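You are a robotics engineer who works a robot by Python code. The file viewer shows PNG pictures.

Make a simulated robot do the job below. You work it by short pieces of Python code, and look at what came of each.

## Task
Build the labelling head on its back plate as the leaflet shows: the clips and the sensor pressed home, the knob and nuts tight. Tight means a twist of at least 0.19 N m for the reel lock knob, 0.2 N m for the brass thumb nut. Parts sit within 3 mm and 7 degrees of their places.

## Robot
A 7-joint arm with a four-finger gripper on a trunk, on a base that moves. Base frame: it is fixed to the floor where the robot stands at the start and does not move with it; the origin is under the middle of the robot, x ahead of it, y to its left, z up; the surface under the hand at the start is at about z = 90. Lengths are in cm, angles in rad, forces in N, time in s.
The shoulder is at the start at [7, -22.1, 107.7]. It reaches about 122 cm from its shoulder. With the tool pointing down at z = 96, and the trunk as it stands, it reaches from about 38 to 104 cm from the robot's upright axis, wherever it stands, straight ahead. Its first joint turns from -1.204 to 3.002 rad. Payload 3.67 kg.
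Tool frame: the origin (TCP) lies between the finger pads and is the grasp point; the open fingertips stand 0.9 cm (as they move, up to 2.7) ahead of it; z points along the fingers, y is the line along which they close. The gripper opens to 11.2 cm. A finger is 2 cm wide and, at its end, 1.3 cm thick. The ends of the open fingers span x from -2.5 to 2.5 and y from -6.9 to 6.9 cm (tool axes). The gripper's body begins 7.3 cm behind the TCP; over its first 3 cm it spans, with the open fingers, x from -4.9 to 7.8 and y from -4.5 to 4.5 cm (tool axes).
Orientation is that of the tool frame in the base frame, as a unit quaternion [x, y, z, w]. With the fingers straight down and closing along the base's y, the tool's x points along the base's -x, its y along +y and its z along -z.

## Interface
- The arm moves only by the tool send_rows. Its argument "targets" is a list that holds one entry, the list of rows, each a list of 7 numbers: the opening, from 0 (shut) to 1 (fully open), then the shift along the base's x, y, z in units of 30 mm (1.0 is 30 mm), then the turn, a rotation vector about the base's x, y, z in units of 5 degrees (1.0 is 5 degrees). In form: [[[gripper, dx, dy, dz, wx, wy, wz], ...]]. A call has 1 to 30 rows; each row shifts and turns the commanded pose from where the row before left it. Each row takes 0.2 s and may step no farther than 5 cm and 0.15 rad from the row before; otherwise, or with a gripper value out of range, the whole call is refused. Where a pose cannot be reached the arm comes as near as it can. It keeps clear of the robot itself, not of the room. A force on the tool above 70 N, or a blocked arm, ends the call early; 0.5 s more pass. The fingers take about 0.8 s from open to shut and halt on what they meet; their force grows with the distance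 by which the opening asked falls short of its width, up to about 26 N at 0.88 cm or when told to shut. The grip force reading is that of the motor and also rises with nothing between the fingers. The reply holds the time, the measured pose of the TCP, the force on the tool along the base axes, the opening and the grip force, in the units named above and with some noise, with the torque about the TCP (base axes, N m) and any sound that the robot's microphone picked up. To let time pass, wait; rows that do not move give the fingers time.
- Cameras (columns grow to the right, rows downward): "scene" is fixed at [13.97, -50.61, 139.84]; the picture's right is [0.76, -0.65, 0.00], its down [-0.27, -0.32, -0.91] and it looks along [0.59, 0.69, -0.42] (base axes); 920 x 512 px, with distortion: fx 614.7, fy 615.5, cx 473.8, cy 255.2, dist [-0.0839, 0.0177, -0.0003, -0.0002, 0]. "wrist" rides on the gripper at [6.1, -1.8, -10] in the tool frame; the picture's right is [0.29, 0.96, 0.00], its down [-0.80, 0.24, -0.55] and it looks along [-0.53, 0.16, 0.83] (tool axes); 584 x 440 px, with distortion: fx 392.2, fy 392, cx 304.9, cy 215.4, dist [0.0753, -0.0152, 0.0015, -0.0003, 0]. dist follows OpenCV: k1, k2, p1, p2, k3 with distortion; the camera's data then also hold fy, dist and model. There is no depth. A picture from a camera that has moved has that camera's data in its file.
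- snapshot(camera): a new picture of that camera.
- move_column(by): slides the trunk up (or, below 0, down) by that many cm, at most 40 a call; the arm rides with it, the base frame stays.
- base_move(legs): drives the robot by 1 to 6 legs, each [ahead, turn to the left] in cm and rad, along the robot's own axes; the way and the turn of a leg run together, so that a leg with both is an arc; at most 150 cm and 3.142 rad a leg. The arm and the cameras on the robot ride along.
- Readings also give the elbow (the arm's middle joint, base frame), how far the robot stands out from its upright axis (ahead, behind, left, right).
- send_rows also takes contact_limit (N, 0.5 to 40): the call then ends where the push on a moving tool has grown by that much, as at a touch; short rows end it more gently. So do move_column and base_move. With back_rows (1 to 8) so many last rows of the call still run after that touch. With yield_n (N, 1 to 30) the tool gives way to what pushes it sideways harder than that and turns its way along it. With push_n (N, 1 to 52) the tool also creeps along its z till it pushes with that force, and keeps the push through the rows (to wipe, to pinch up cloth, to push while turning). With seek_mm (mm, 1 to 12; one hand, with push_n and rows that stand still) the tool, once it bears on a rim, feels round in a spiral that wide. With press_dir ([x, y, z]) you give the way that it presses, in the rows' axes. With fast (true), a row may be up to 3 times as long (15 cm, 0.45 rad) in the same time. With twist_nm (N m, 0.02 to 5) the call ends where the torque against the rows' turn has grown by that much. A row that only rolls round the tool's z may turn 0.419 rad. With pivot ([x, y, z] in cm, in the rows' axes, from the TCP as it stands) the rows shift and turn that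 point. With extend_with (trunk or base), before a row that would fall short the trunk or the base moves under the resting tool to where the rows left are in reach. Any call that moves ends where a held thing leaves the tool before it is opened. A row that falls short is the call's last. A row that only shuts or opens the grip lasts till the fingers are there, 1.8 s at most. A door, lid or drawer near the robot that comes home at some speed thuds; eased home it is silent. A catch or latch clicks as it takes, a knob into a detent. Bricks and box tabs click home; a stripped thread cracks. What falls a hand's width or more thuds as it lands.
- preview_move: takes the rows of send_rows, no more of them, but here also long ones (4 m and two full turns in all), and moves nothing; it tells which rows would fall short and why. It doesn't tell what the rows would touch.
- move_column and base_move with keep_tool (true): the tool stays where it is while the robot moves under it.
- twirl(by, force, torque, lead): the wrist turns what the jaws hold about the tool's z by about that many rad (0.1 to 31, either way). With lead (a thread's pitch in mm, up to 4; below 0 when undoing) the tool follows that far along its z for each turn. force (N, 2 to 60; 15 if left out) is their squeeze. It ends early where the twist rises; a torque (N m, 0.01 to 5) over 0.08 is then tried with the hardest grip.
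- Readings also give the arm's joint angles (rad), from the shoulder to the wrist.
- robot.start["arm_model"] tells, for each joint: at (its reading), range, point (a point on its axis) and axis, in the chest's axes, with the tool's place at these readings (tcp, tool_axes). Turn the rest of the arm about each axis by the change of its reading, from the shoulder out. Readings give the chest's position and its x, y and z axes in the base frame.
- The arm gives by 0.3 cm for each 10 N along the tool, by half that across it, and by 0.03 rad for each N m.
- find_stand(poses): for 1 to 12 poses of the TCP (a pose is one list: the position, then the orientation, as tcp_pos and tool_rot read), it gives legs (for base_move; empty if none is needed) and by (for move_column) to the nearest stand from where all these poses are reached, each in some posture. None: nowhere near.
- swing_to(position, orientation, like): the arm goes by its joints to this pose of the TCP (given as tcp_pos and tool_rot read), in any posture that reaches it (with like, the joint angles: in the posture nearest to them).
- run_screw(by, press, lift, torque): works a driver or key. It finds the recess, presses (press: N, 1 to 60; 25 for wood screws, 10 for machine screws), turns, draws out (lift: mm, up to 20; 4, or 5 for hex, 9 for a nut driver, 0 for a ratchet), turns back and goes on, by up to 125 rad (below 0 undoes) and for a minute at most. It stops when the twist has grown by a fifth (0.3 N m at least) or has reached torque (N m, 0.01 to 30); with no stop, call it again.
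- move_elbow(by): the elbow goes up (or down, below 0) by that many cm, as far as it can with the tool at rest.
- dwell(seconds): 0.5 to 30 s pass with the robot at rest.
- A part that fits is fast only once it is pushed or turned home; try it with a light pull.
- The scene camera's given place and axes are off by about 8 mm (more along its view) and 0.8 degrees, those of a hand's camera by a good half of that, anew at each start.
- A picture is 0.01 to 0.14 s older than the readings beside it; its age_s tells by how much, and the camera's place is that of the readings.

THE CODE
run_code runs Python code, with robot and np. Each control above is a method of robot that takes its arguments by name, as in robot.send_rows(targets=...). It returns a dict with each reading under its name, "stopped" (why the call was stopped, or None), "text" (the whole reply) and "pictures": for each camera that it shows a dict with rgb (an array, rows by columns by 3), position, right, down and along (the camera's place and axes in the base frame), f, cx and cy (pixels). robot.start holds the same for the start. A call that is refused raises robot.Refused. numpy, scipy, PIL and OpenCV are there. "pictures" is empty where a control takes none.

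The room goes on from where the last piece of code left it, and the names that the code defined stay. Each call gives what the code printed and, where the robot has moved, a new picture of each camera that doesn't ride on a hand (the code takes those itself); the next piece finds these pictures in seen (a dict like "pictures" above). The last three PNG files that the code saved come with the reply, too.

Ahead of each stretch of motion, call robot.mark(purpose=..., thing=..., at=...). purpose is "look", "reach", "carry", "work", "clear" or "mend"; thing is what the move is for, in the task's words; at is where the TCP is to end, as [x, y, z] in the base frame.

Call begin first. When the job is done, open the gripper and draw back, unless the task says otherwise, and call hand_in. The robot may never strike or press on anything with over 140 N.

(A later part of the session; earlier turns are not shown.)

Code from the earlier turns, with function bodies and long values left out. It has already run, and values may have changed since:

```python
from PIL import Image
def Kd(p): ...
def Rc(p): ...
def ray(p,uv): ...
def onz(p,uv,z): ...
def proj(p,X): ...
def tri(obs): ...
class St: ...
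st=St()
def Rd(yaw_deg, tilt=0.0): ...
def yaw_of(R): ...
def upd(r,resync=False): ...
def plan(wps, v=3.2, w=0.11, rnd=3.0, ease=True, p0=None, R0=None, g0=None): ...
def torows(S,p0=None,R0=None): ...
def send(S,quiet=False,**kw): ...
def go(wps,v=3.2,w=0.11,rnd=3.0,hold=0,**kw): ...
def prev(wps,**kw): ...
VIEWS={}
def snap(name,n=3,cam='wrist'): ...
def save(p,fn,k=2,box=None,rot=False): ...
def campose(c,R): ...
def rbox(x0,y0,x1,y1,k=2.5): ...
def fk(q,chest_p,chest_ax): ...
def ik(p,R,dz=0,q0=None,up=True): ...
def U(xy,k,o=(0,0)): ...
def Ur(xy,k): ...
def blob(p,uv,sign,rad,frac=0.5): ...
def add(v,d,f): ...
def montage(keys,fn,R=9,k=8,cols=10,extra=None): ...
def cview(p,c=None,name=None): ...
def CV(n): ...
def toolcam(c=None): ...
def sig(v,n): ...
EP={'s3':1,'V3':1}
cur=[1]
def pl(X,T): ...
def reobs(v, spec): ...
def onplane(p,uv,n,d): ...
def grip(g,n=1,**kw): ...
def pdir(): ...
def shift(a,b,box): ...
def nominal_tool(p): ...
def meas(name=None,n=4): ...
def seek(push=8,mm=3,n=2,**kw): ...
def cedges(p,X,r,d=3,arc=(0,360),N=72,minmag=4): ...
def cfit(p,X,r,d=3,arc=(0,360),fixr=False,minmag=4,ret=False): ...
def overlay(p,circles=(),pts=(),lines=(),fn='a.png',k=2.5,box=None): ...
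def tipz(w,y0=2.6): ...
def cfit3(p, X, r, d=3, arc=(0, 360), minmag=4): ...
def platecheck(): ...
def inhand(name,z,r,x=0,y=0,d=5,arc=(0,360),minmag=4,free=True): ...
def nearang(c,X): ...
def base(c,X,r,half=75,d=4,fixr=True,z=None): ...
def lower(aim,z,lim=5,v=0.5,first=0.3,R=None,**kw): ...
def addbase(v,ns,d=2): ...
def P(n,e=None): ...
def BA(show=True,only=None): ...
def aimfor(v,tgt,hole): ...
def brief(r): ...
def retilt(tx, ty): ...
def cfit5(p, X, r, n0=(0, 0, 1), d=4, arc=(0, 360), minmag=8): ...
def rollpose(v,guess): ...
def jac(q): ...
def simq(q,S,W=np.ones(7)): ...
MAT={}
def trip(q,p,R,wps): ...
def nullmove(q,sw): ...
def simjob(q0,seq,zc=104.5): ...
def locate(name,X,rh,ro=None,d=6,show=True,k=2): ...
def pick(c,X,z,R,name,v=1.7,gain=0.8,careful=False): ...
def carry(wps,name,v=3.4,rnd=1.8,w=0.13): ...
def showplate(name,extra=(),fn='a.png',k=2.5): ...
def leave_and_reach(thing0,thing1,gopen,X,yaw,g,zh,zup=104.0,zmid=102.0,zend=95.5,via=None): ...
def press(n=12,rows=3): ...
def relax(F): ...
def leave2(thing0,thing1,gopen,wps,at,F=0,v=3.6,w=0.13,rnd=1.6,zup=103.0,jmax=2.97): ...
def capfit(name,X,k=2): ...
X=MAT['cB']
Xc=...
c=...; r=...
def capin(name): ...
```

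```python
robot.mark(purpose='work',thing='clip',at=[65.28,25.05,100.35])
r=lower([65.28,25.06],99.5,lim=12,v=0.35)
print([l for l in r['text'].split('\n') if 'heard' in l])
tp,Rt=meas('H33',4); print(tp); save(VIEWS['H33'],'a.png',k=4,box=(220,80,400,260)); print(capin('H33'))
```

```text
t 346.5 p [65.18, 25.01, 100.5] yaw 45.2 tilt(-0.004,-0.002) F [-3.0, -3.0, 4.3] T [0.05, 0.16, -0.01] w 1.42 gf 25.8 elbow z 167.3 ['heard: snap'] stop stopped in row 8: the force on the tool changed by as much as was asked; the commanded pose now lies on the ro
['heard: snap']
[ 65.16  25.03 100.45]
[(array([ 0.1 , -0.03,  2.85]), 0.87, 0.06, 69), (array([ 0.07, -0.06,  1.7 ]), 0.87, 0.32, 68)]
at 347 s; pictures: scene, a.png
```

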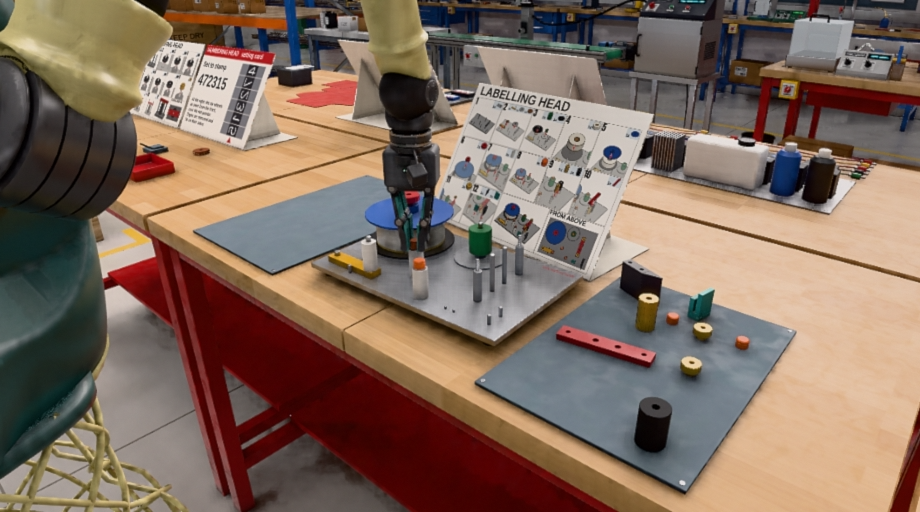

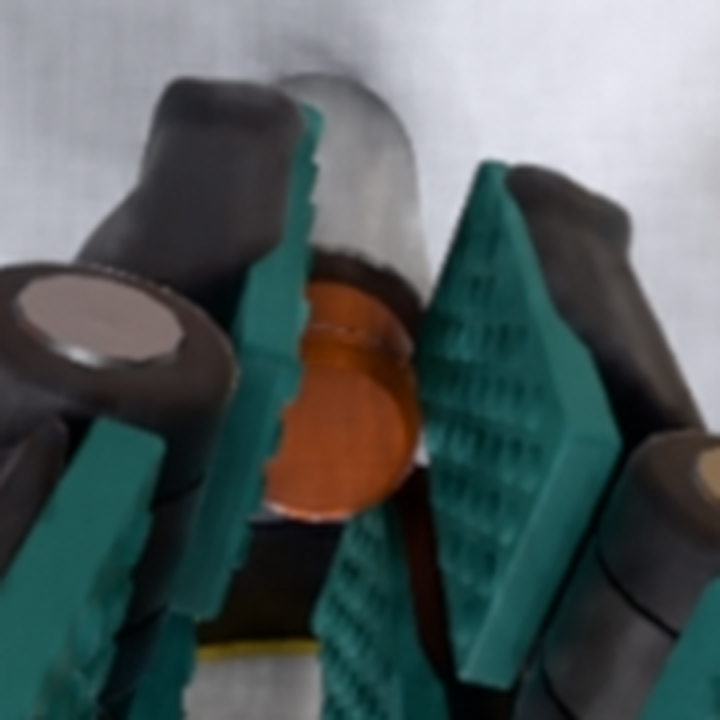

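```python
X=MAT['cC']
r=leave2('clip','clip',0.27,[(np.array([71.5,12.0,103.5]),Rd(25),0.27),(np.r_[X[:2]+[-1.2,2.0],99.8],Rd(-15),0.27),(np.r_[X[:2],98.2],None,0.27),(np.r_[X[:2],96.3],None,0.27)],np.r_[X[:2],93.4],F=0,zup=103.2)
if r: c,Xc=capfit('V21',X); print(st.last['joint angles']); platecheck();
```

```text
j1 max 2.67 [ 2.42  0.71 -0.64  1.45  0.01 -0.72 -0.2 ]
t 347.5 p [65.21, 24.98, 100.47] yaw 45.2 tilt(-0.001,-0.003) F [-0.3, 0.4, 0.5] T [-0.01, -0.02, -0.02] w 3.0 gf 0.1 elbow z 167.63 ['mean force: [-0.16, -0.15, 0.59]'] stop 
t 352.5 p [89.42, -20.11, 95.91] yaw -14.8 tilt(0.004,0.001) F [-0.7, 0.3, 0.6] T [0.02, -0.02, 0.0] w 3.0 gf 0.2 elbow z 151.65 ['mean force: [0.04, -0.02, -0.04]'] stop 
base (array([ 89.53, -20.34,  90.5 ]), 0.88, 0.06, 72) top (array([ 89.51, -20.34,  91.65]), 0.88, 0.05, 72) moved [ 0.18 -0.22  0.  ] tool [ 89.41 -20.08  95.85] cmd [ 89.33 -20.12  96.3 ] read [ 89.42 -20.11  95.91]
[2.416, 0.719, -0.642, 1.452, 0.009, -0.712, -0.206]
plate {'cFR': array([-0.05,  0.02], dtype=float32), 'pins': array([0.1 , 0.08], dtype=float32), 'cFL': array([-0.04,  0.06], dtype=float32), 'cBR': array([0.03, 0.11], dtype=float32)}
at 353 s; pictures: scene, a.png
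```

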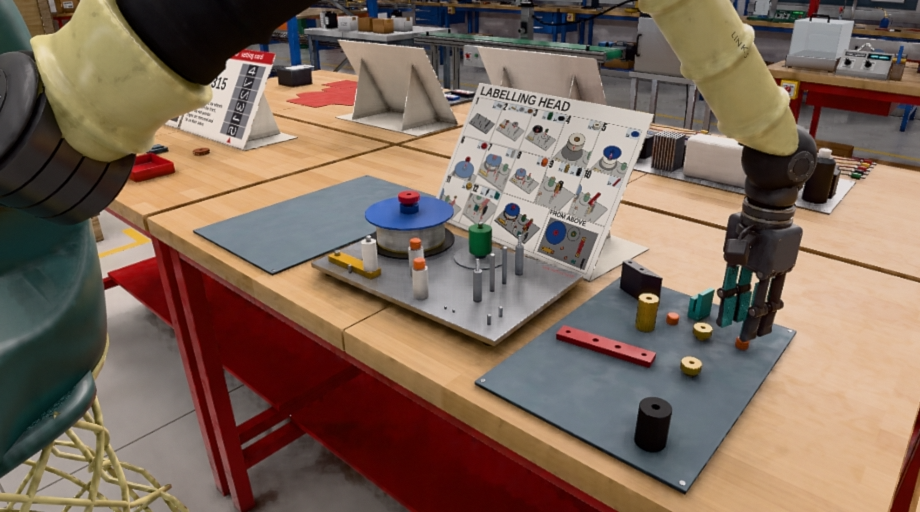

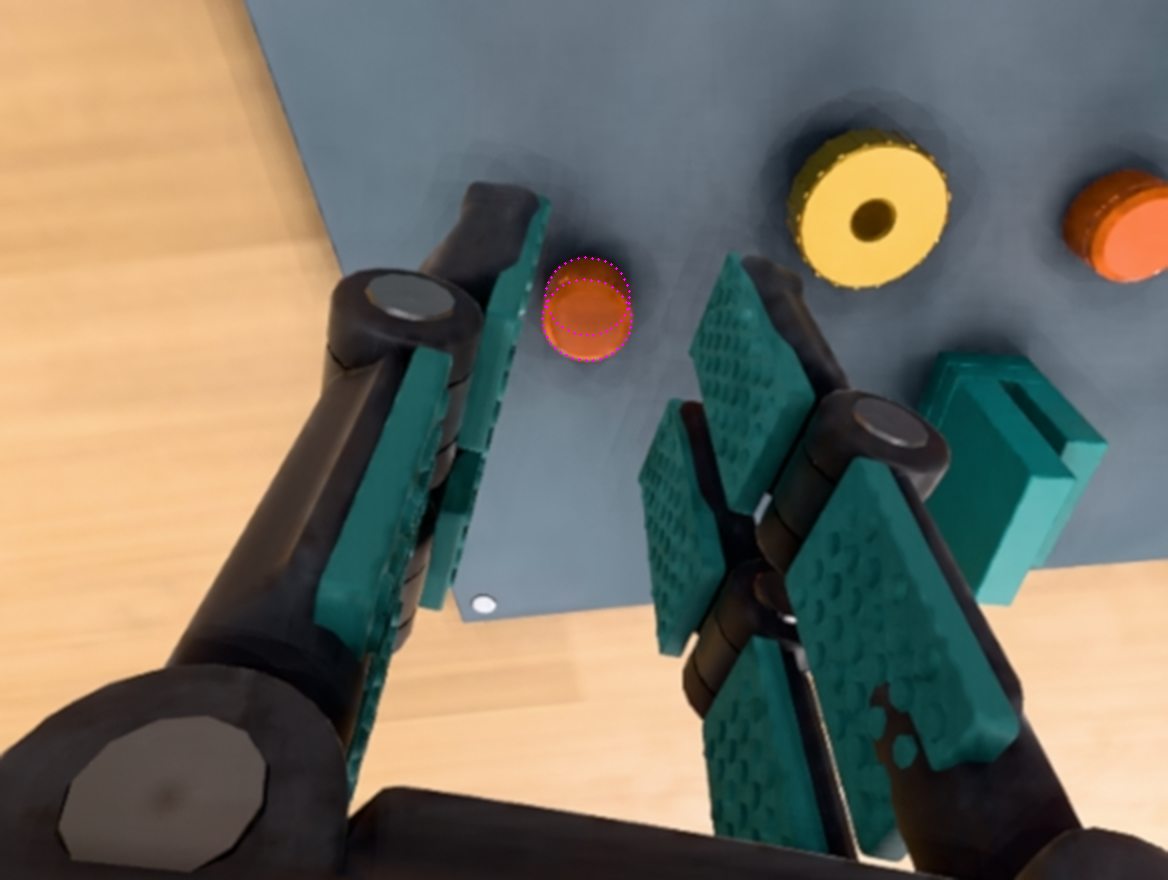

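```python
r=pick(c,Xc,93.52,Rd(-15),'G16',careful=True)
print(capin('G16'))
if 1.25<r['width']<1.55:
    T=P('yp2'); p0=st.p.copy()
    robot.mark(purpose='carry',thing='clip',at=[float(T[0]),float(T[1]),101.4])
    r=carry([(np.r_[p0[:2],99.0],None,0.0),(np.array([74.0,5.0,104.5]),Rd(10),0.0),(np.r_[T[:2],104.8],Rd(30),0.0),(np.r_[T[:2],103.2],None,0.0)],'H34')
    c=showplate('H34',extra=[(np.r_[T[:2],98.15],1.19)])
    print(capin('H34'))
```

```text
t 354.2 p [89.62, -20.51, 93.34] yaw -14.8 tilt(0.002,0.004) F [-1.0, -0.2, 1.2] T [0.03, -0.01, -0.03] w 3.0 gf 0.0 elbow z 150.25 [] stop 
t 355.9 p [89.46, -20.3, 93.67] yaw -14.8 tilt(0.002,0.004) F [-0.2, -0.7, -0.2] T [-0.02, 0.0, 0.02] w 1.44 gf 25.6 elbow z 150.15 ['mean force: [-0.16, 0.06, 0.39]'] stop 
tool [ 89.45 -20.29  93.57]
[(array([ 0.04, -0.02,  2.85]), 0.87, 0.06, 70), (array([ 0.  , -0.09,  1.7 ]), 0.87, 0.28, 72)]
j1 max 2.71 [ 2.67  0.05 -0.11  2.38 -0.   -0.29 -0.17]
t 360.9 p [59.5, 29.74, 103.08] yaw 29.8 tilt(0.001,0.004) F [-0.3, 0.6, -0.2] T [-0.01, 0.01, 0.0] w 1.44 gf 25.4 elbow z 170.23 ['mean force: [-0.32, -0.1, -0.17]'] stop 
[(array([ 0.01, -0.02,  2.85]), 0.87, 0.08, 71), (array([-0.01, -0.05,  1.7 ]), 0.87, 0.3, 72)]
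at 361 s; pictures: scene, a.png
```

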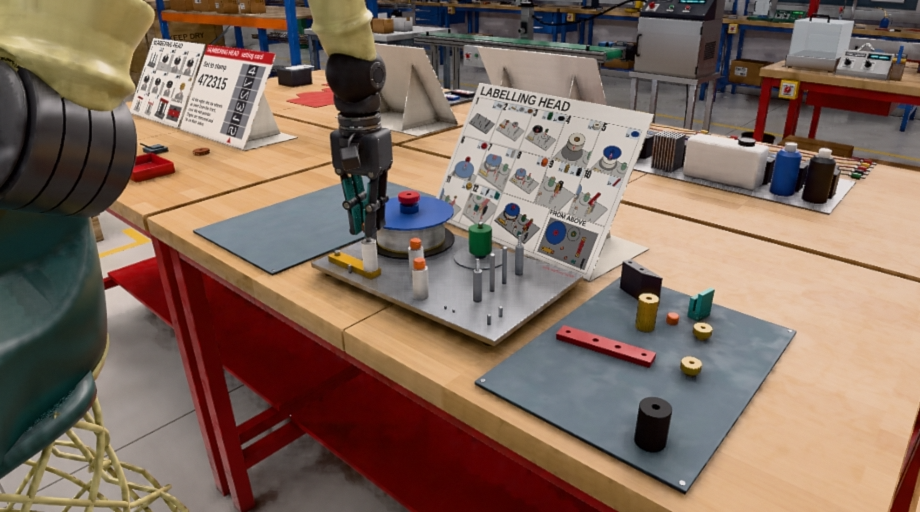

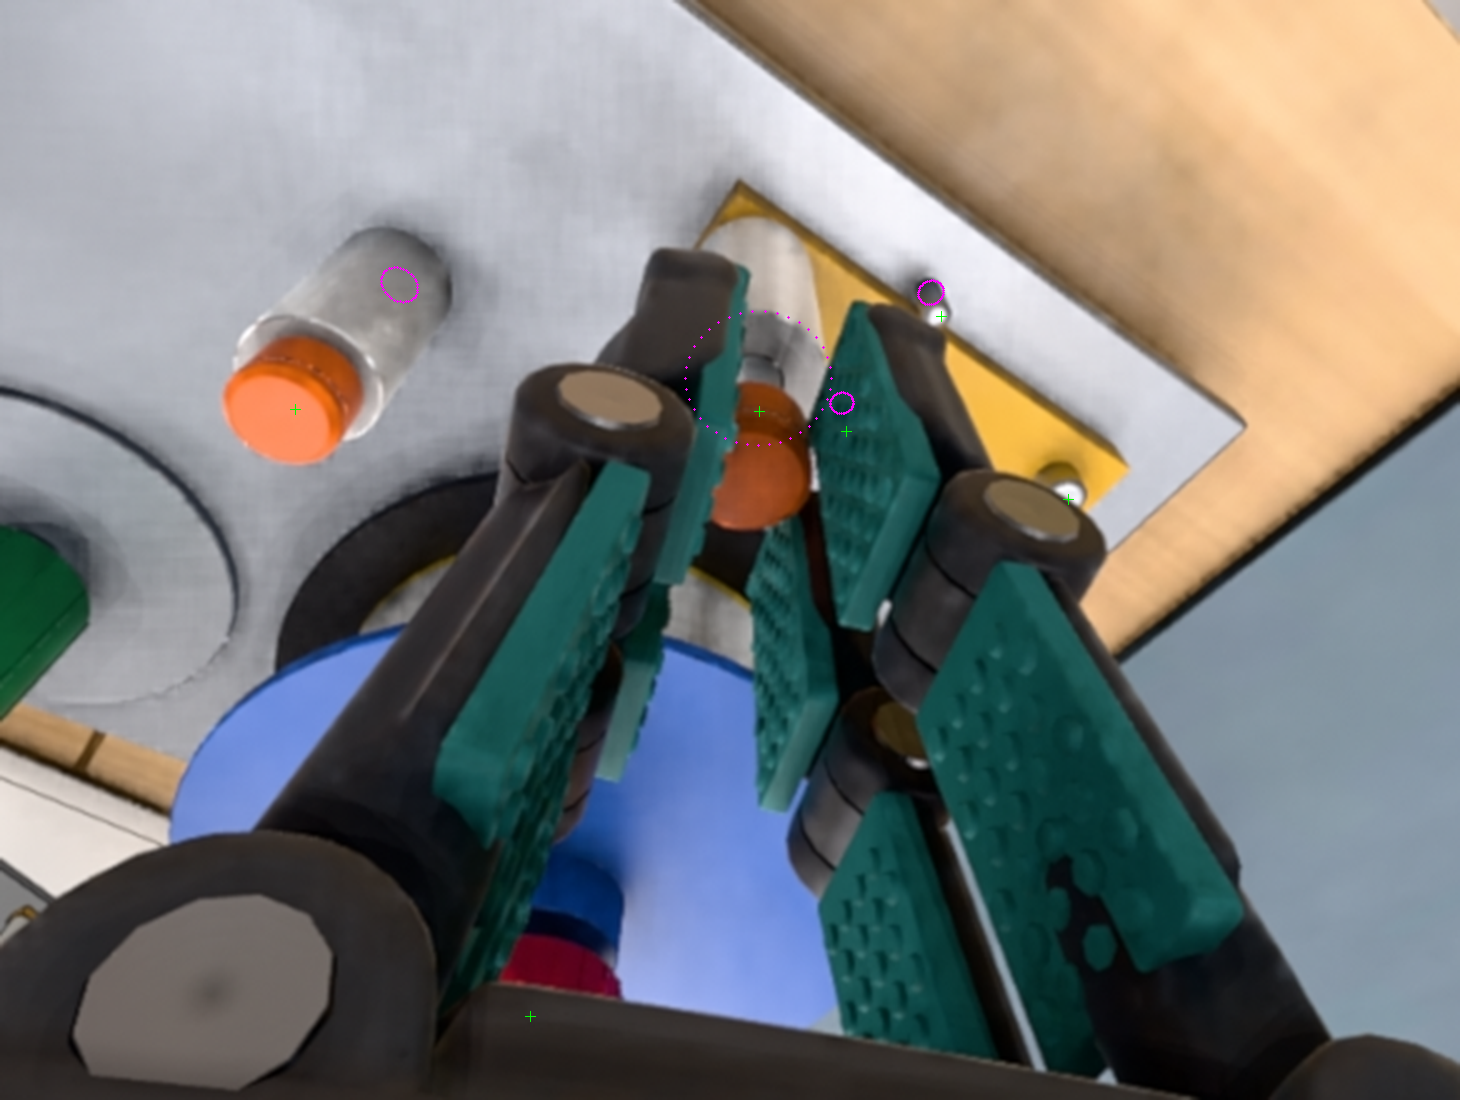

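```python
add('H34',dict(stf=(937,313,1,5),pv=(1066,494,1,6)),lambda x:U(x,2.5))
addbase('H34',['stf'],d=3)
c=CV('H34'); f=cfit(c,P('i2')+[0,0,0.35],0.73,d=3); print('cap on i2',f, P('i2'))
BA(only=['H34'])
print(aimfor('H34',P('yp2'),[-0.07,0,2.92]))
c=CV('H34'); f=cfit(c,P('i2')+[0,0,0.35],0.73,d=3); print('cap on i2',f, P('i2'))
for v,n,zt,zb in (('H29','i1',97.05,92.25),('H32','i2',97.05,92.25),('H34','yp2',98.2,93.4)):
    c=CV(v); T=P(n); a=nearang(c,T)
    t=cfit(c,np.r_[T[:2],zt],1.19,d=3,arc=(a-75,a+5),fixr=True); b=cfit(c,np.r_[T[:2],zb],1.19,d=3,arc=(a-75,a+30),fixr=True); print(v,t[0]-T,t[2],b[0]-T,b[2])
ims=[Image.fromarray(VIEWS[v]['rgb']).crop((270,70,350,220)).resize((480,900),Image.LANCZOS) for v in('H29','H32','H34')]
im=Image.new('RGB',(1440,900)); [im.paste(x,(480*i,0)) for i,x in enumerate(ims)]; im.save('a.png')
```

```text
cap on i2 (array([65.39, 24.95, 98.43]), 0.774, 0.2, 72) [65.27 25.02 98.08]
cost 132.7 n 440 wt [ 0.44 -0.09  0.02] [0.03 0.02 0.06] wr [-0.61 -0.14  0.01] [0.05 0.06 0.05] T {1: (array([ 0.88, -1.17]), 1.71)}
H34 [-0.    0.06  0.03] [ 0.02  0.01 -0.04]
pv [57.65 38.23 94.07] [0.04 0.05 0.07] H13(-0.0,-0.1) H18(0.0,0.3) H21(-0.7,0.3) H23(-0.1,-0.3) H24(-0.0,-0.1) H25(0.4,0.3) H3(-0.3,-0.4) H32(1.4,-0.3) H34(-1.9,1.6) H4(-0.5,0.1) H5(-0.1,-0.0) V1(-0.1,-0.2) V1_b(0.0,0.3) s2(0.2,0.8) s3(0.2,0.6)
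stf [57.13 33.   93.61] [0.04 0.04 0.07] H23(0.3,0.3) H24(-0.3,0.6) H27(0.0,0.0) H3(0.0,0.3) H34(0.4,-0.8) H34_b(0.4,0.0) H4(0.2,-0.4) V1(-0.1,-0.0) V1_b(-0.0,0.5) s2(0.0,0.4) s3(0.5,0.5)
off [-0.13  0.02] tool-cmd [ 0.07 -0.08 -0.15]
[59.26 29.89]
cap on i2 (array([65.4 , 25.01, 98.43]), 0.776, 0.22, 72) [65.27 25.02 98.08]
H29 [ 0.11  0.07 -1.02] 0.31 [ 0.05  0.01 -5.82] 0.05
H32 [-0.06  0.03 -1.03] 0.34 [-0.07 -0.05 -5.83] 0.1
H34 [ 0.05  0.01 -1.04] 0.47 [-0.01 -0.02 -5.84] 0.04
at 361 s; pictures: a.png
```

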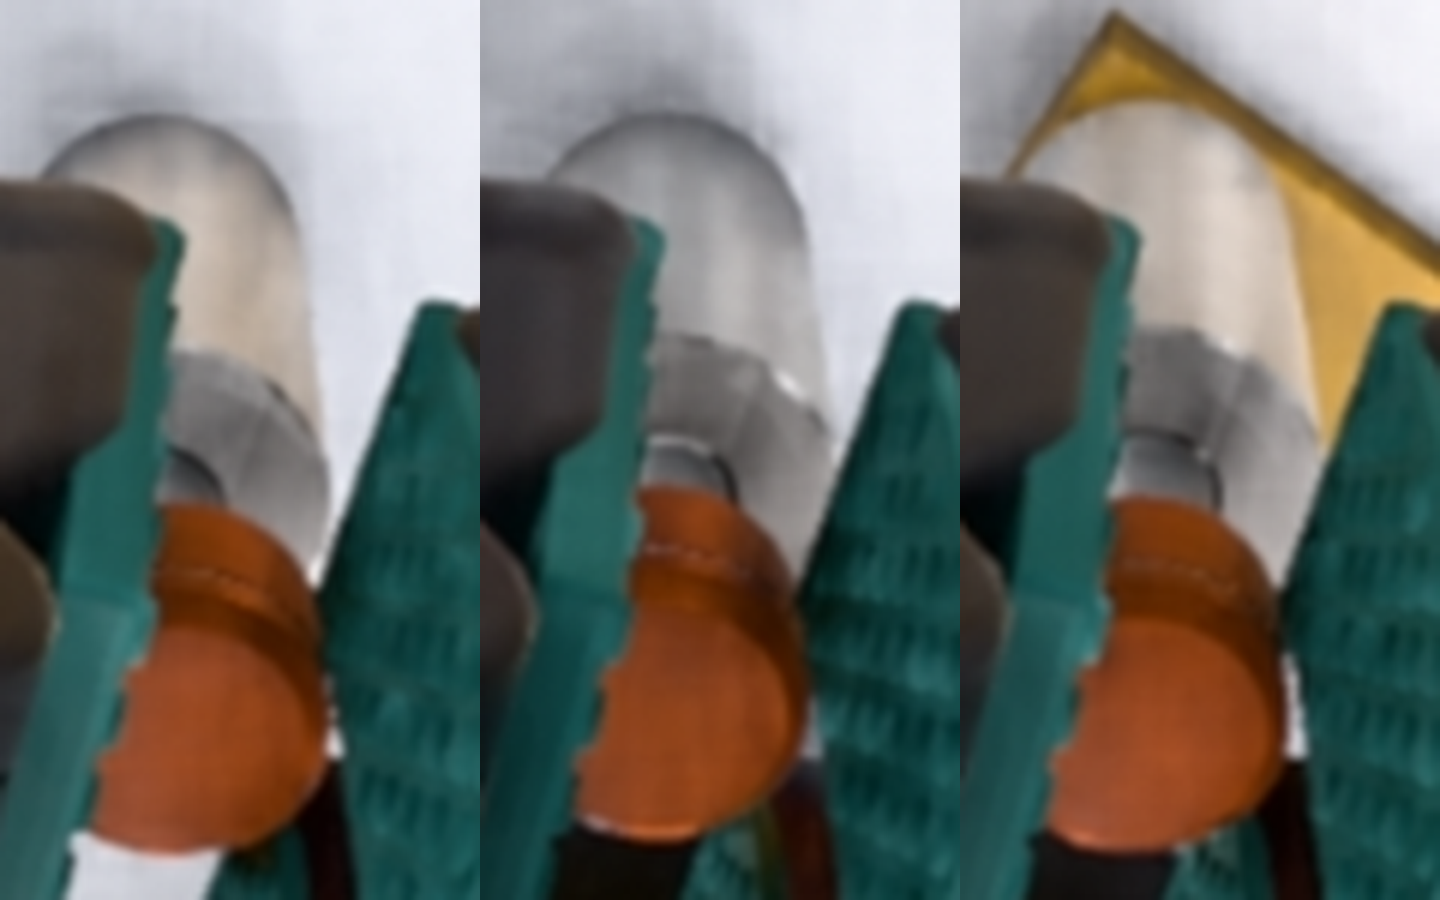

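```python
robot.mark(purpose='work',thing='clip',at=[59.3,29.89,101.45])
r=lower([59.30,29.89],100.7,lim=12,v=0.35)
print([l for l in r['text'].split('\n') if 'heard' in l])
tp,Rt=meas('H35',4); print(tp); save(VIEWS['H35'],'a.png',k=4,box=(220,80,400,260)); print(capin('H35'))
```

```text
t 363.0 p [59.41, 30.03, 101.44] yaw 29.8 tilt(0.000,0.006) F [0.4, -2.2, 2.8] T [0.0, -0.01, 0.02] w 1.44 gf 25.7 elbow z 169.45 ['heard: snap'] stop stopped in row 8: the force on the tool changed by as much as was asked; the commanded pose now lies on the ro
['heard: snap']
[ 59.41  29.99 101.36]
[(array([ 0.04, -0.02,  2.85]), 0.87, 0.07, 72), (array([0.04, 0.  , 1.7 ]), 0.87, 0.51, 71)]
at 363 s; pictures: scene, a.png
```

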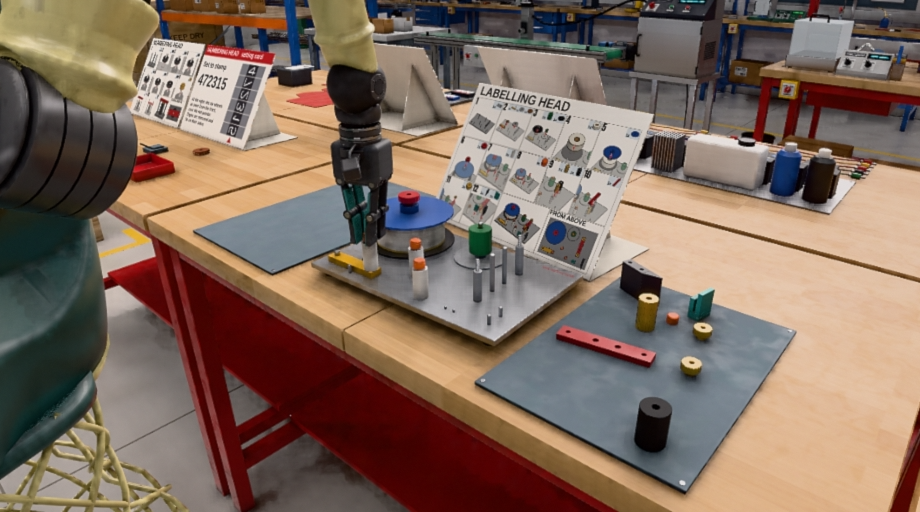

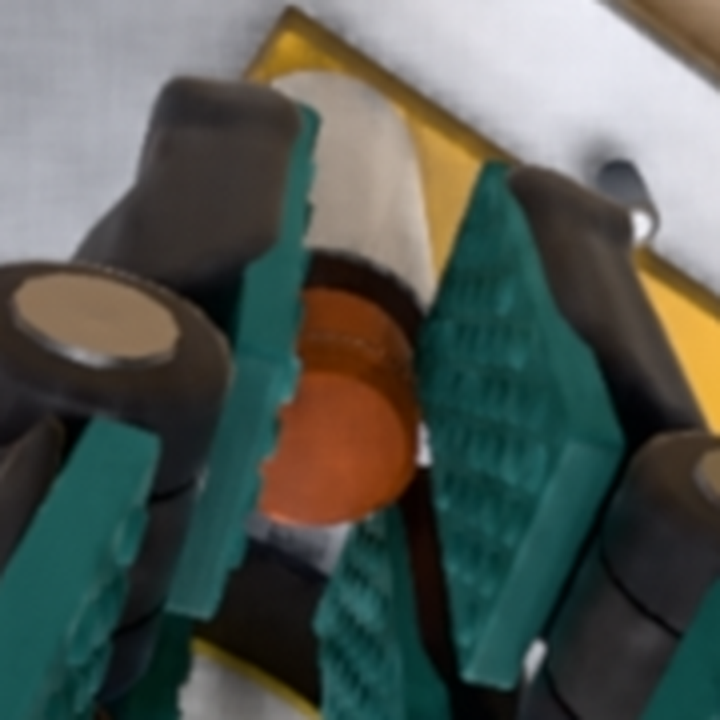

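```python
save(VIEWS['V21'],'a.png',k=7,box=(440,160,584,320))
q=snap('s13',8,'scene'); save(q,'b.png',k=16,box=(680,280,730,330))
for v in VIEWS:
    if VIEWS[v]['cam']=='wrist':
        c=CV(v); X=np.array([92,-11.5,93.]); 
        if (X-c['position'])@c['along']>3:
            uv=proj(c,X); d=(X-c['position']); ang=np.degrees(np.arccos(d@c['along']/np.linalg.norm(d)))
            if 0<uv[0]<584 and 0<uv[1]<440 and ang<45: print(v,uv,np.linalg.norm(d))
```

```text
w0 [197.14 271.32] 53.17283352573628
L1 [ 2.85 24.92] 49.13980247860383
V17 [  6.04 237.59] 25.05492241573378
V18 [451.98 417.25] 35.18880869748868
V20 [520.68 392.77] 27.461990024212742
G15 [541.37 437.57] 26.085884920926535
V21 [510.93 235.89] 18.11591128978816
G16 [546.54 274.33] 16.687411867939947
at 363 s; pictures: a.png, b.png
```

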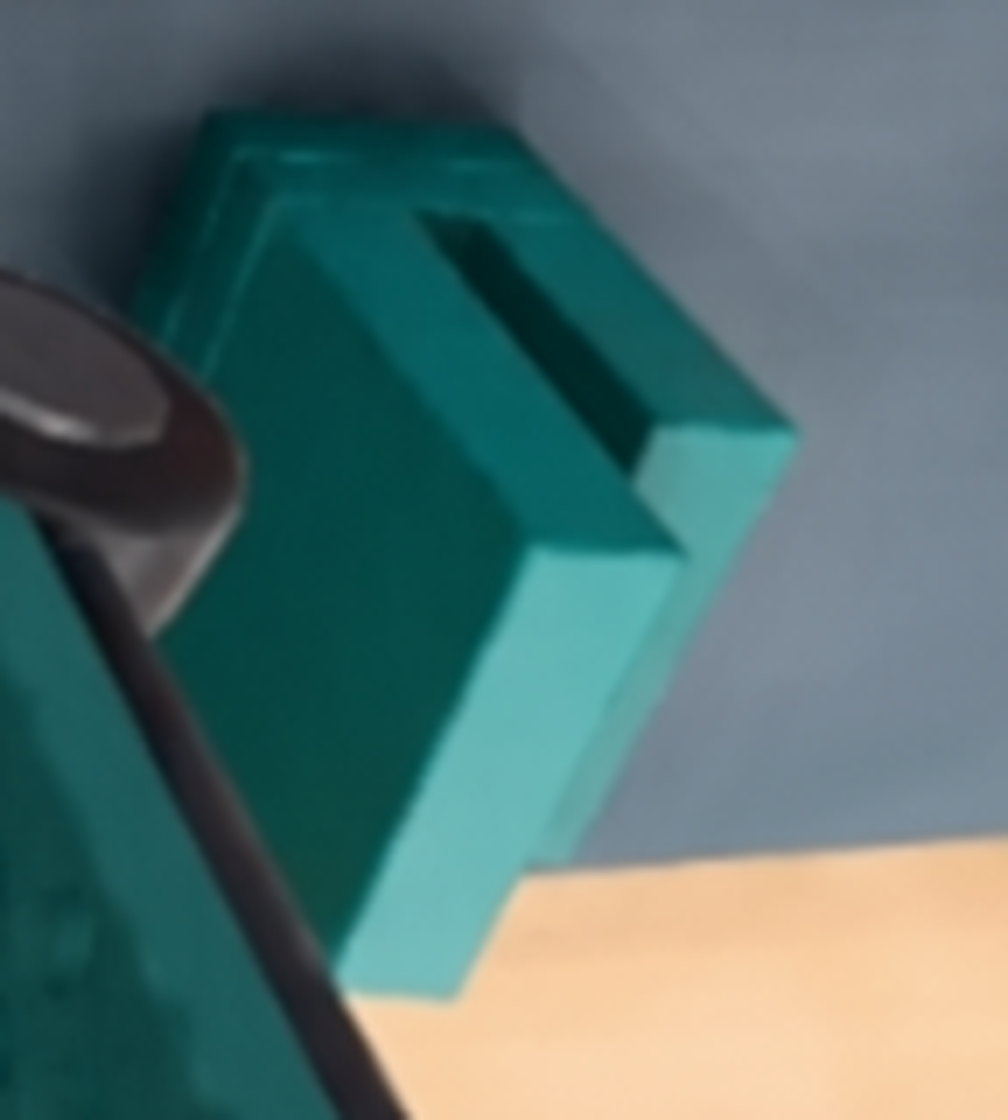

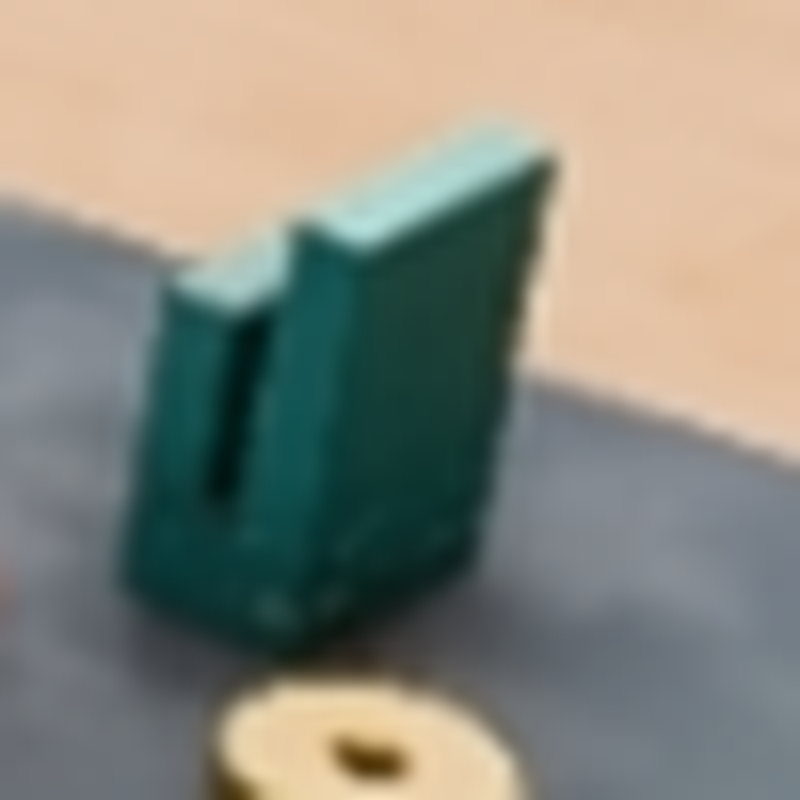

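```python
w=CV('V21'); s=CV('s13')
fw=lambda x:U(x,7,(440,160)); fs=lambda x:U(x,16,(680,280))
SC=dict(tA=((530,545),(362,255)),tB=((688,555),(298,222)),tC=((455,1005),(492,115)),tD=((330,990),(558,152)),sA=((658,425),(232,318)),sB=((805,432),(165,285)),bA=((208,108),(290,662)),bB=((510,125),(118,592)))
SEN={}
for k,(a,b) in SC.items():
    X,res=tri([(w,fw(a)),(s,fs(b))]); SEN[k]=X; print(k,X,res)
print(onz(w,fw((208,108)),90.5),onz(w,fw((510,125)),90.5))
c=CV('V21'); print('cD',cfit(c,onz(c,U((1135,235),2),91.7),0.73,d=4), 'nB',cfit(c,onz(c,U((873,220),2),92.15),0.35,d=4))
```

```text
tA [ 90.76 -12.37  94.8 ] [array([5.6, 0.9]), array([0.9, 0.8])]
tB [ 90.78 -11.64  94.84] [array([4.9, 1.2]), array([0.7, 0.7])]
tC [ 93.81 -11.86  94.99] [array([5.2, 1.3]), array([0.9, 0.8])]
tD [ 93.69 -12.62  94.99] [array([4. , 0.6]), array([0.8, 0.6])]
sA [ 90.88 -11.11  93.55] [array([4.7, 0.9]), array([0.7, 0.7])]
sB [ 90.9  -10.35  93.57] [array([4.6, 1.1]), array([0.6, 0.8])]
bA [ 90.53 -12.52  90.59] [array([ 4.1, -0.2]), array([0.9, 0.6])]
bB [ 90.77 -10.49  90.33] [array([3.7, 0.2]), array([0.7, 0.6])]
[ 90.6  -12.64  90.5 ] [ 90.67 -10.76  90.5 ]
cD (array([ 87.56, -10.23,  91.7 ]), 0.882, 0.07, 44) nB (array([ 87.19, -15.33,  92.15]), 0.386, 0.04, 72)
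at 363 s; pictures: none, as the robot has not moved
```

```python
X=np.array([87.5,-10.2,91.65]); MAT['cD']=X
r=leave2('clip','clip',0.26,[(np.array([70.0,14.5,104.2]),Rd(12),0.26),(np.r_[X[:2]+[-1.4,2.0],101.5],Rd(-18),0.25),(np.r_[X[:2],100.6],None,0.25),(np.r_[X[:2],99.4],None,0.25)],np.r_[X[:2],93.5],F=0,zup=104.3)
if r:
    c,Xc=capfit('V22',X,k=2.5); print(st.last['joint angles']); platecheck();
```

```text
j1 max 2.69 [ 2.45  0.55 -0.63  1.63  0.08 -0.66 -0.09]
t 363.6 p [59.42, 29.88, 101.39] yaw 29.8 tilt(0.000,0.006) F [0.3, -0.1, 1.2] T [-0.01, 0.0, 0.0] w 2.84 gf 0.1 elbow z 169.19 ['mean force: [0.13, -0.72, 1.5]'] stop 
t 367.4 p [87.61, -10.05, 99.52] yaw -17.8 tilt(0.000,0.000) F [0.6, 0.3, 0.6] T [-0.02, 0.03, -0.03] w 2.84 gf 0.1 elbow z 157.42 ['mean force: [0.85, 0.14, -0.29]'] stop 
base (array([87.58, -9.73, 90.5 ]), 0.88, 0.16, 72) top (array([87.62, -9.73, 91.65]), 0.88, 0.08, 72) moved [0.12 0.47 0.  ] tool [87.63 -9.97 99.57] cmd [ 87.5 -10.2  99.4] read [ 87.61 -10.05  99.52]
[2.457, 0.553, -0.627, 1.628, 0.07, -0.663, -0.087]
plate {'cFR': array([-0.04, -0.03], dtype=float32), 'pins': array([0.11, 0.01], dtype=float32), 'cFL': array([-0.15,  0.06], dtype=float32), 'cBR': array([-0.05,  0.07], dtype=float32)}
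at 367 s; pictures: scene, a.png
```

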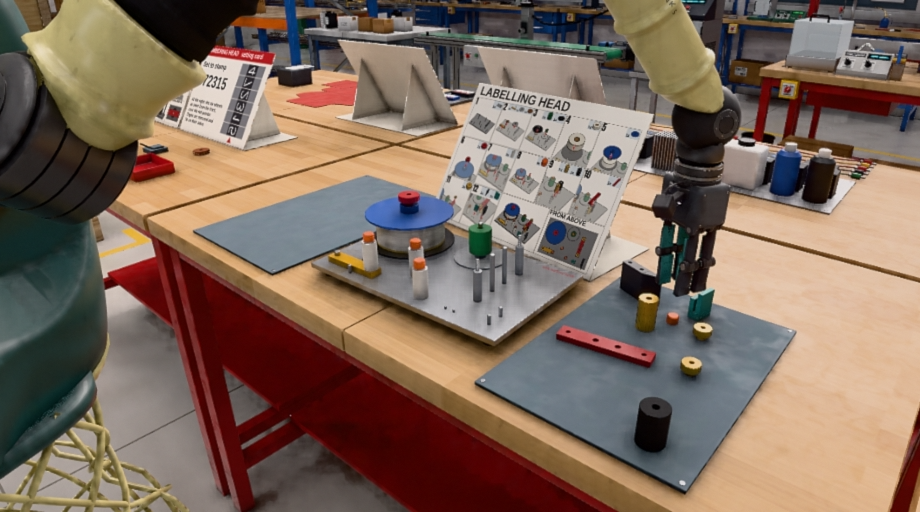

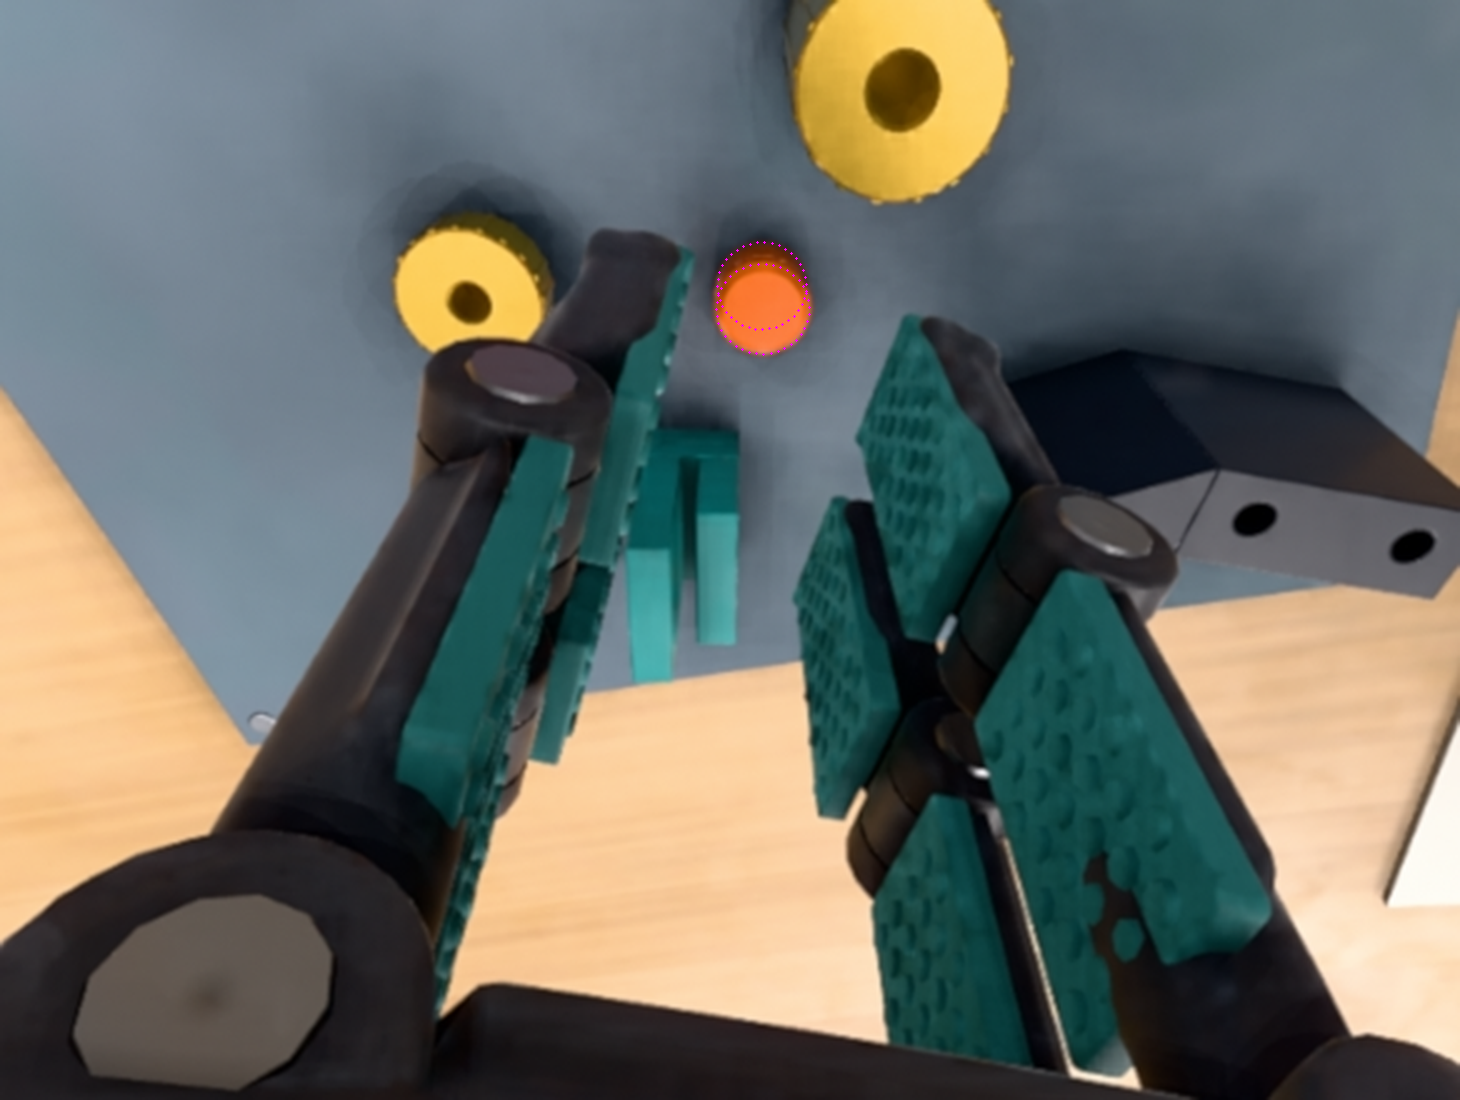

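```python
c=CV('V22'); f2=lambda x:U(x,2.5)
br=cfit(c,onz(c,f2((902,90)),95.3),0.47,d=4); bro=cfit(c,br[0],1.35,d=6); print('br',br,bro)
nB=cfit(c,onz(c,f2((469,302)),92.15),0.38,d=4); print('nB',nB,cfit(c,nB[0],1.4,d=4))
for n,uv,z in (('bB',(740,431),90.5),('sB',(738,515),93.6),('sA',(697,514),93.6),('sC',(736,644),93.6),('sD',(698,642),93.6),('tB',(671,549),94.85),('tA',(627,548),94.85),('tC',(671,681),94.85),('tD',(633,681),94.85)): print(n,onz(c,f2(uv),z))
w=CV('V21')
print(tri([(w,proj(w,[87.56,-10.23,91.7])),(c,proj(c,[87.62,-9.73,91.7]))]))
print(tri([(w,proj(w,[87.19,-15.33,92.15])),(c,proj(c,nB[0]))]))
for n,uv in (('sB',(738,515)),('sA',(697,514)),('tB',(671,549)),('tA',(627,548)),('tC',(671,681)),('bB',(740,431))): print(n,tri([(w,fw(SC[n][0])),(c,f2(uv))]), tri([(s,fs(SC[n][1])),(c,f2(uv))]))
print('k2',cfit(c,onz(c,f2((1254,519)),95.4),0.33,d=3),'k1',cfit(c,onz(c,f2((1412,546)),95.4),0.33,d=3))
```

```text
br (array([83.29, -7.85, 95.3 ]), 0.497, 0.03, 72) (array([83.29, -7.85, 95.3 ]), 1.381, 0.12, 54)
nB (array([ 87.21, -15.05,  92.15]), 0.39, 0.06, 72) (array([ 87.19, -15.06,  92.15]), 1.273, 0.17, 61)
bB [ 90.77 -10.27  90.5 ]
sB [ 90.95 -10.29  93.6 ]
sA [ 90.91 -11.08  93.6 ]
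sC [ 94.17 -10.44  93.6 ]
sD [ 94.09 -11.23  93.6 ]
tB [ 90.86 -11.49  94.85]
tA [ 90.81 -12.28  94.85]
tC [ 94.03 -11.71  94.85]
tD [ 94.01 -12.46  94.85]
(array([87.84, -9.73, 91.01]), [array([-0.2,  1. ]), array([-0. , -0.8])])
(array([ 87.35, -15.18,  91.73]), [array([-0. ,  0.4]), array([-0. , -0.3])])
sB (array([ 91.1 , -10.3 ,  93.29]), [array([-0.1,  1.2]), array([ 0. , -0.9])]) (array([ 90.87, -10.27,  93.68]), [array([ 0.2, -0.1]), array([ 0.4, -0.5])])
sA (array([ 91.06, -11.1 ,  93.3 ]), [array([-0.1,  1. ]), array([ 0. , -0.8])]) (array([ 90.82, -11.04,  93.68]), [array([ 0.3, -0.1]), array([ 0.6, -0.7])])
tB (array([ 91.06, -11.53,  94.47]), [array([-0.1,  1.2]), array([ 0. , -0.9])]) (array([ 90.84, -11.48,  94.88]), [array([-0.,  0.]), array([-0.,  0.])])
tA (array([ 91.02, -12.33,  94.48]), [array([-0.1,  1.1]), array([ 0. , -0.9])]) (array([ 90.75, -12.25,  94.9 ]), [array([ 0.2, -0.1]), array([ 0.4, -0.6])])
tC (array([ 94.25, -11.74,  94.56]), [array([-0.,  1.]), array([ 0.1, -0.8])]) (array([ 93.86, -11.68,  95.03]), [array([ 0., -0.]), array([ 0.1, -0.1])])
bB (array([ 91.11, -10.29,  89.76]), [array([-0.1,  0.8]), array([-0. , -0.7])]) (array([ 90.88, -10.29,  90.3 ]), [array([-0.1,  0. ]), array([-0.1,  0.1])])
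k2 (array([90.12, -1.49, 95.4 ]), 0.338, 0.07, 72) k1 (array([90.74,  1.27, 95.4 ]), 0.336, 0.05, 72)
at 367 s; pictures: none, as the robot has not moved
```

```python
print(st.p, c['tp'])
aim=st.p[:2]+(np.array([87.6,-9.73])-c['tp'][:2])*0.9+np.array([0.05,0.08])
print(aim)
r=go([(np.r_[aim,98.2],Rd(-18),st.g),(np.r_[aim,93.45],None,st.g)],v=1.2,rnd=0.6,contact_limit=4)
if not r['stopped']:
    r=grip(0.0,2)
p=snap('G17',4); EP['G17']=cur[0]; print(CV('G17')['tp'],capin('G17')); save(p,'a.png',k=2)
```

```text
[ 87.5 -10.2  99.4] [87.63 -9.97 99.57]
[87.53 -9.9 ]
t 370.2 p [87.71, -9.8, 93.45] yaw -17.8 tilt(0.000,0.000) F [1.0, -0.1, -0.5] T [0.01, -0.02, 0.02] w 2.84 gf 0.2 elbow z 153.59 [] stop 
t 370.9 p [87.65, -9.84, 93.47] yaw -18.1 tilt(-0.001,0.004) F [0.0, -0.2, -1.2] T [-0.03, -0.02, -0.01] w 1.46 gf 25.6 elbow z 153.59 ['mean force: [-0.19, -0.34, 0.05]'] stop 
[87.64 -9.85 93.43] [(array([-0.04,  0.01,  2.85]), 0.87, 0.07, 71), (array([-0.08, -0.02,  1.7 ]), 0.87, 0.28, 72)]
at 371 s; pictures: scene, a.png
```

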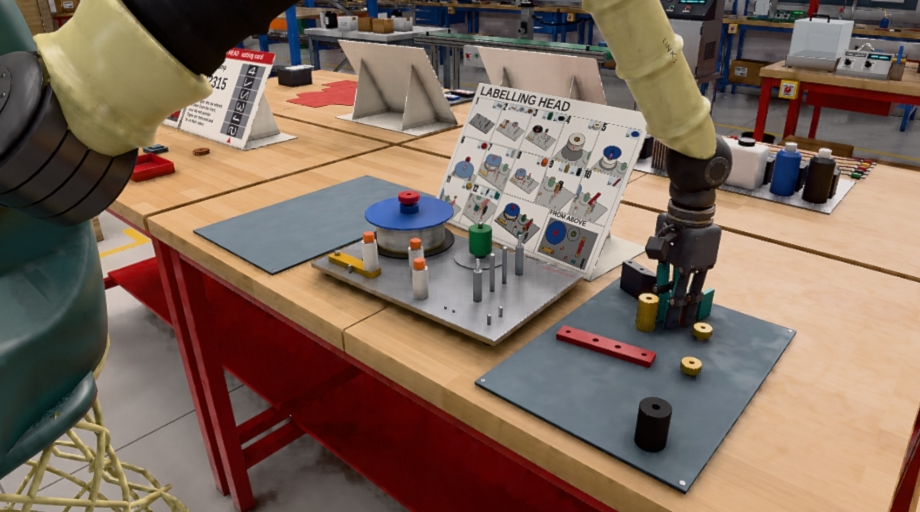

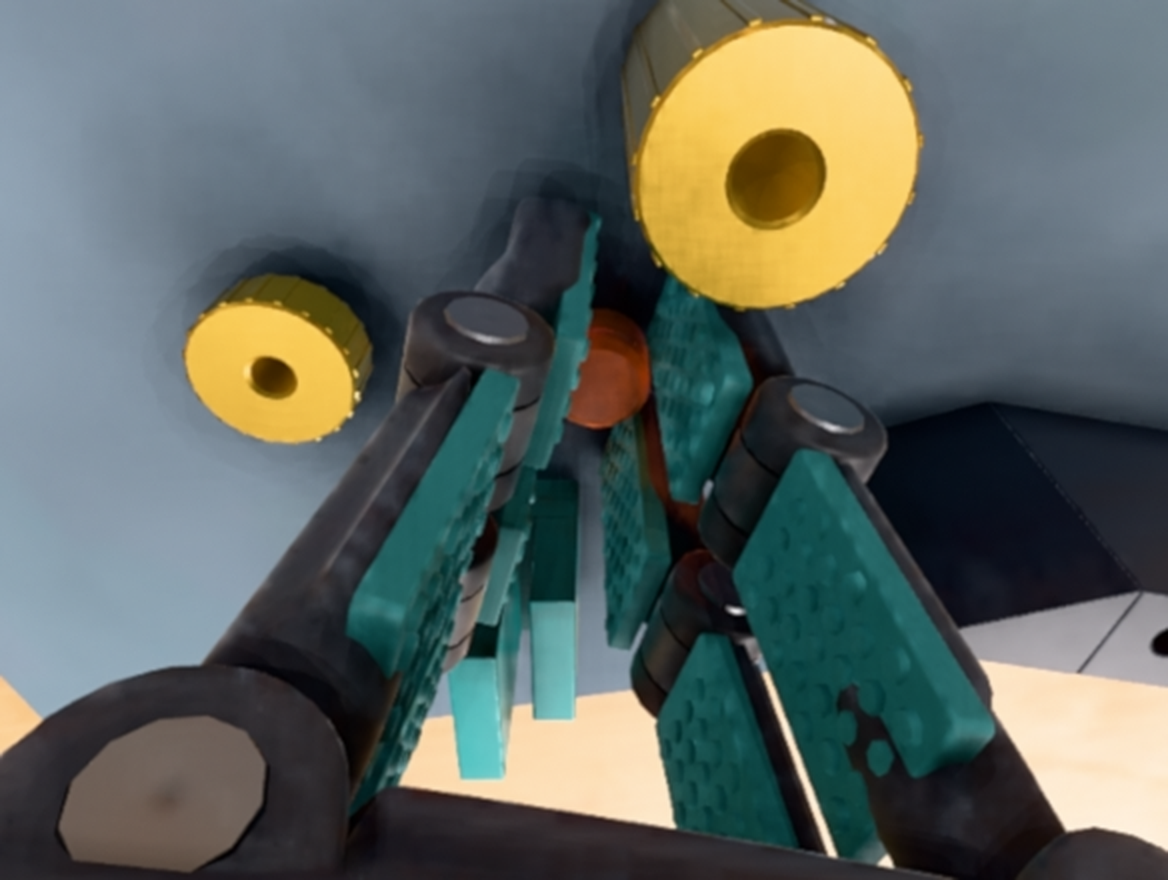

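```python
T=P('rw'); p0=st.p.copy()
robot.mark(purpose='carry',thing='clip',at=[float(T[0]),float(T[1]),101.0])
r=carry([(np.r_[p0[:2],100.8],None,0.0),(np.array([81.0,6.0,104.0]),Rd(-2),0.0),(np.r_[T[:2],104.2],Rd(12),0.0),(np.r_[T[:2],102.7],None,0.0)],'H36',rnd=1.5)
c=showplate('H36',extra=[(np.r_[T[:2],97.9],2.0)])
print(capin('H36'))
```

```text
j1 max 2.57 [ 2.53  0.18 -0.28  2.01  0.04 -0.5  -0.11]
t 374.6 p [77.64, 23.06, 102.57] yaw 12.0 tilt(-0.001,0.006) F [0.0, 0.2, -0.7] T [-0.01, -0.03, 0.0] w 1.46 gf 25.7 elbow z 165.22 ['mean force: [0.13, -0.08, -0.3]'] stop 
[(array([-0.03, -0.  ,  2.85]), 0.87, 0.06, 68), (array([-0.04,  0.01,  1.7 ]), 0.87, 0.34, 72)]
at 375 s; pictures: scene, a.png
```

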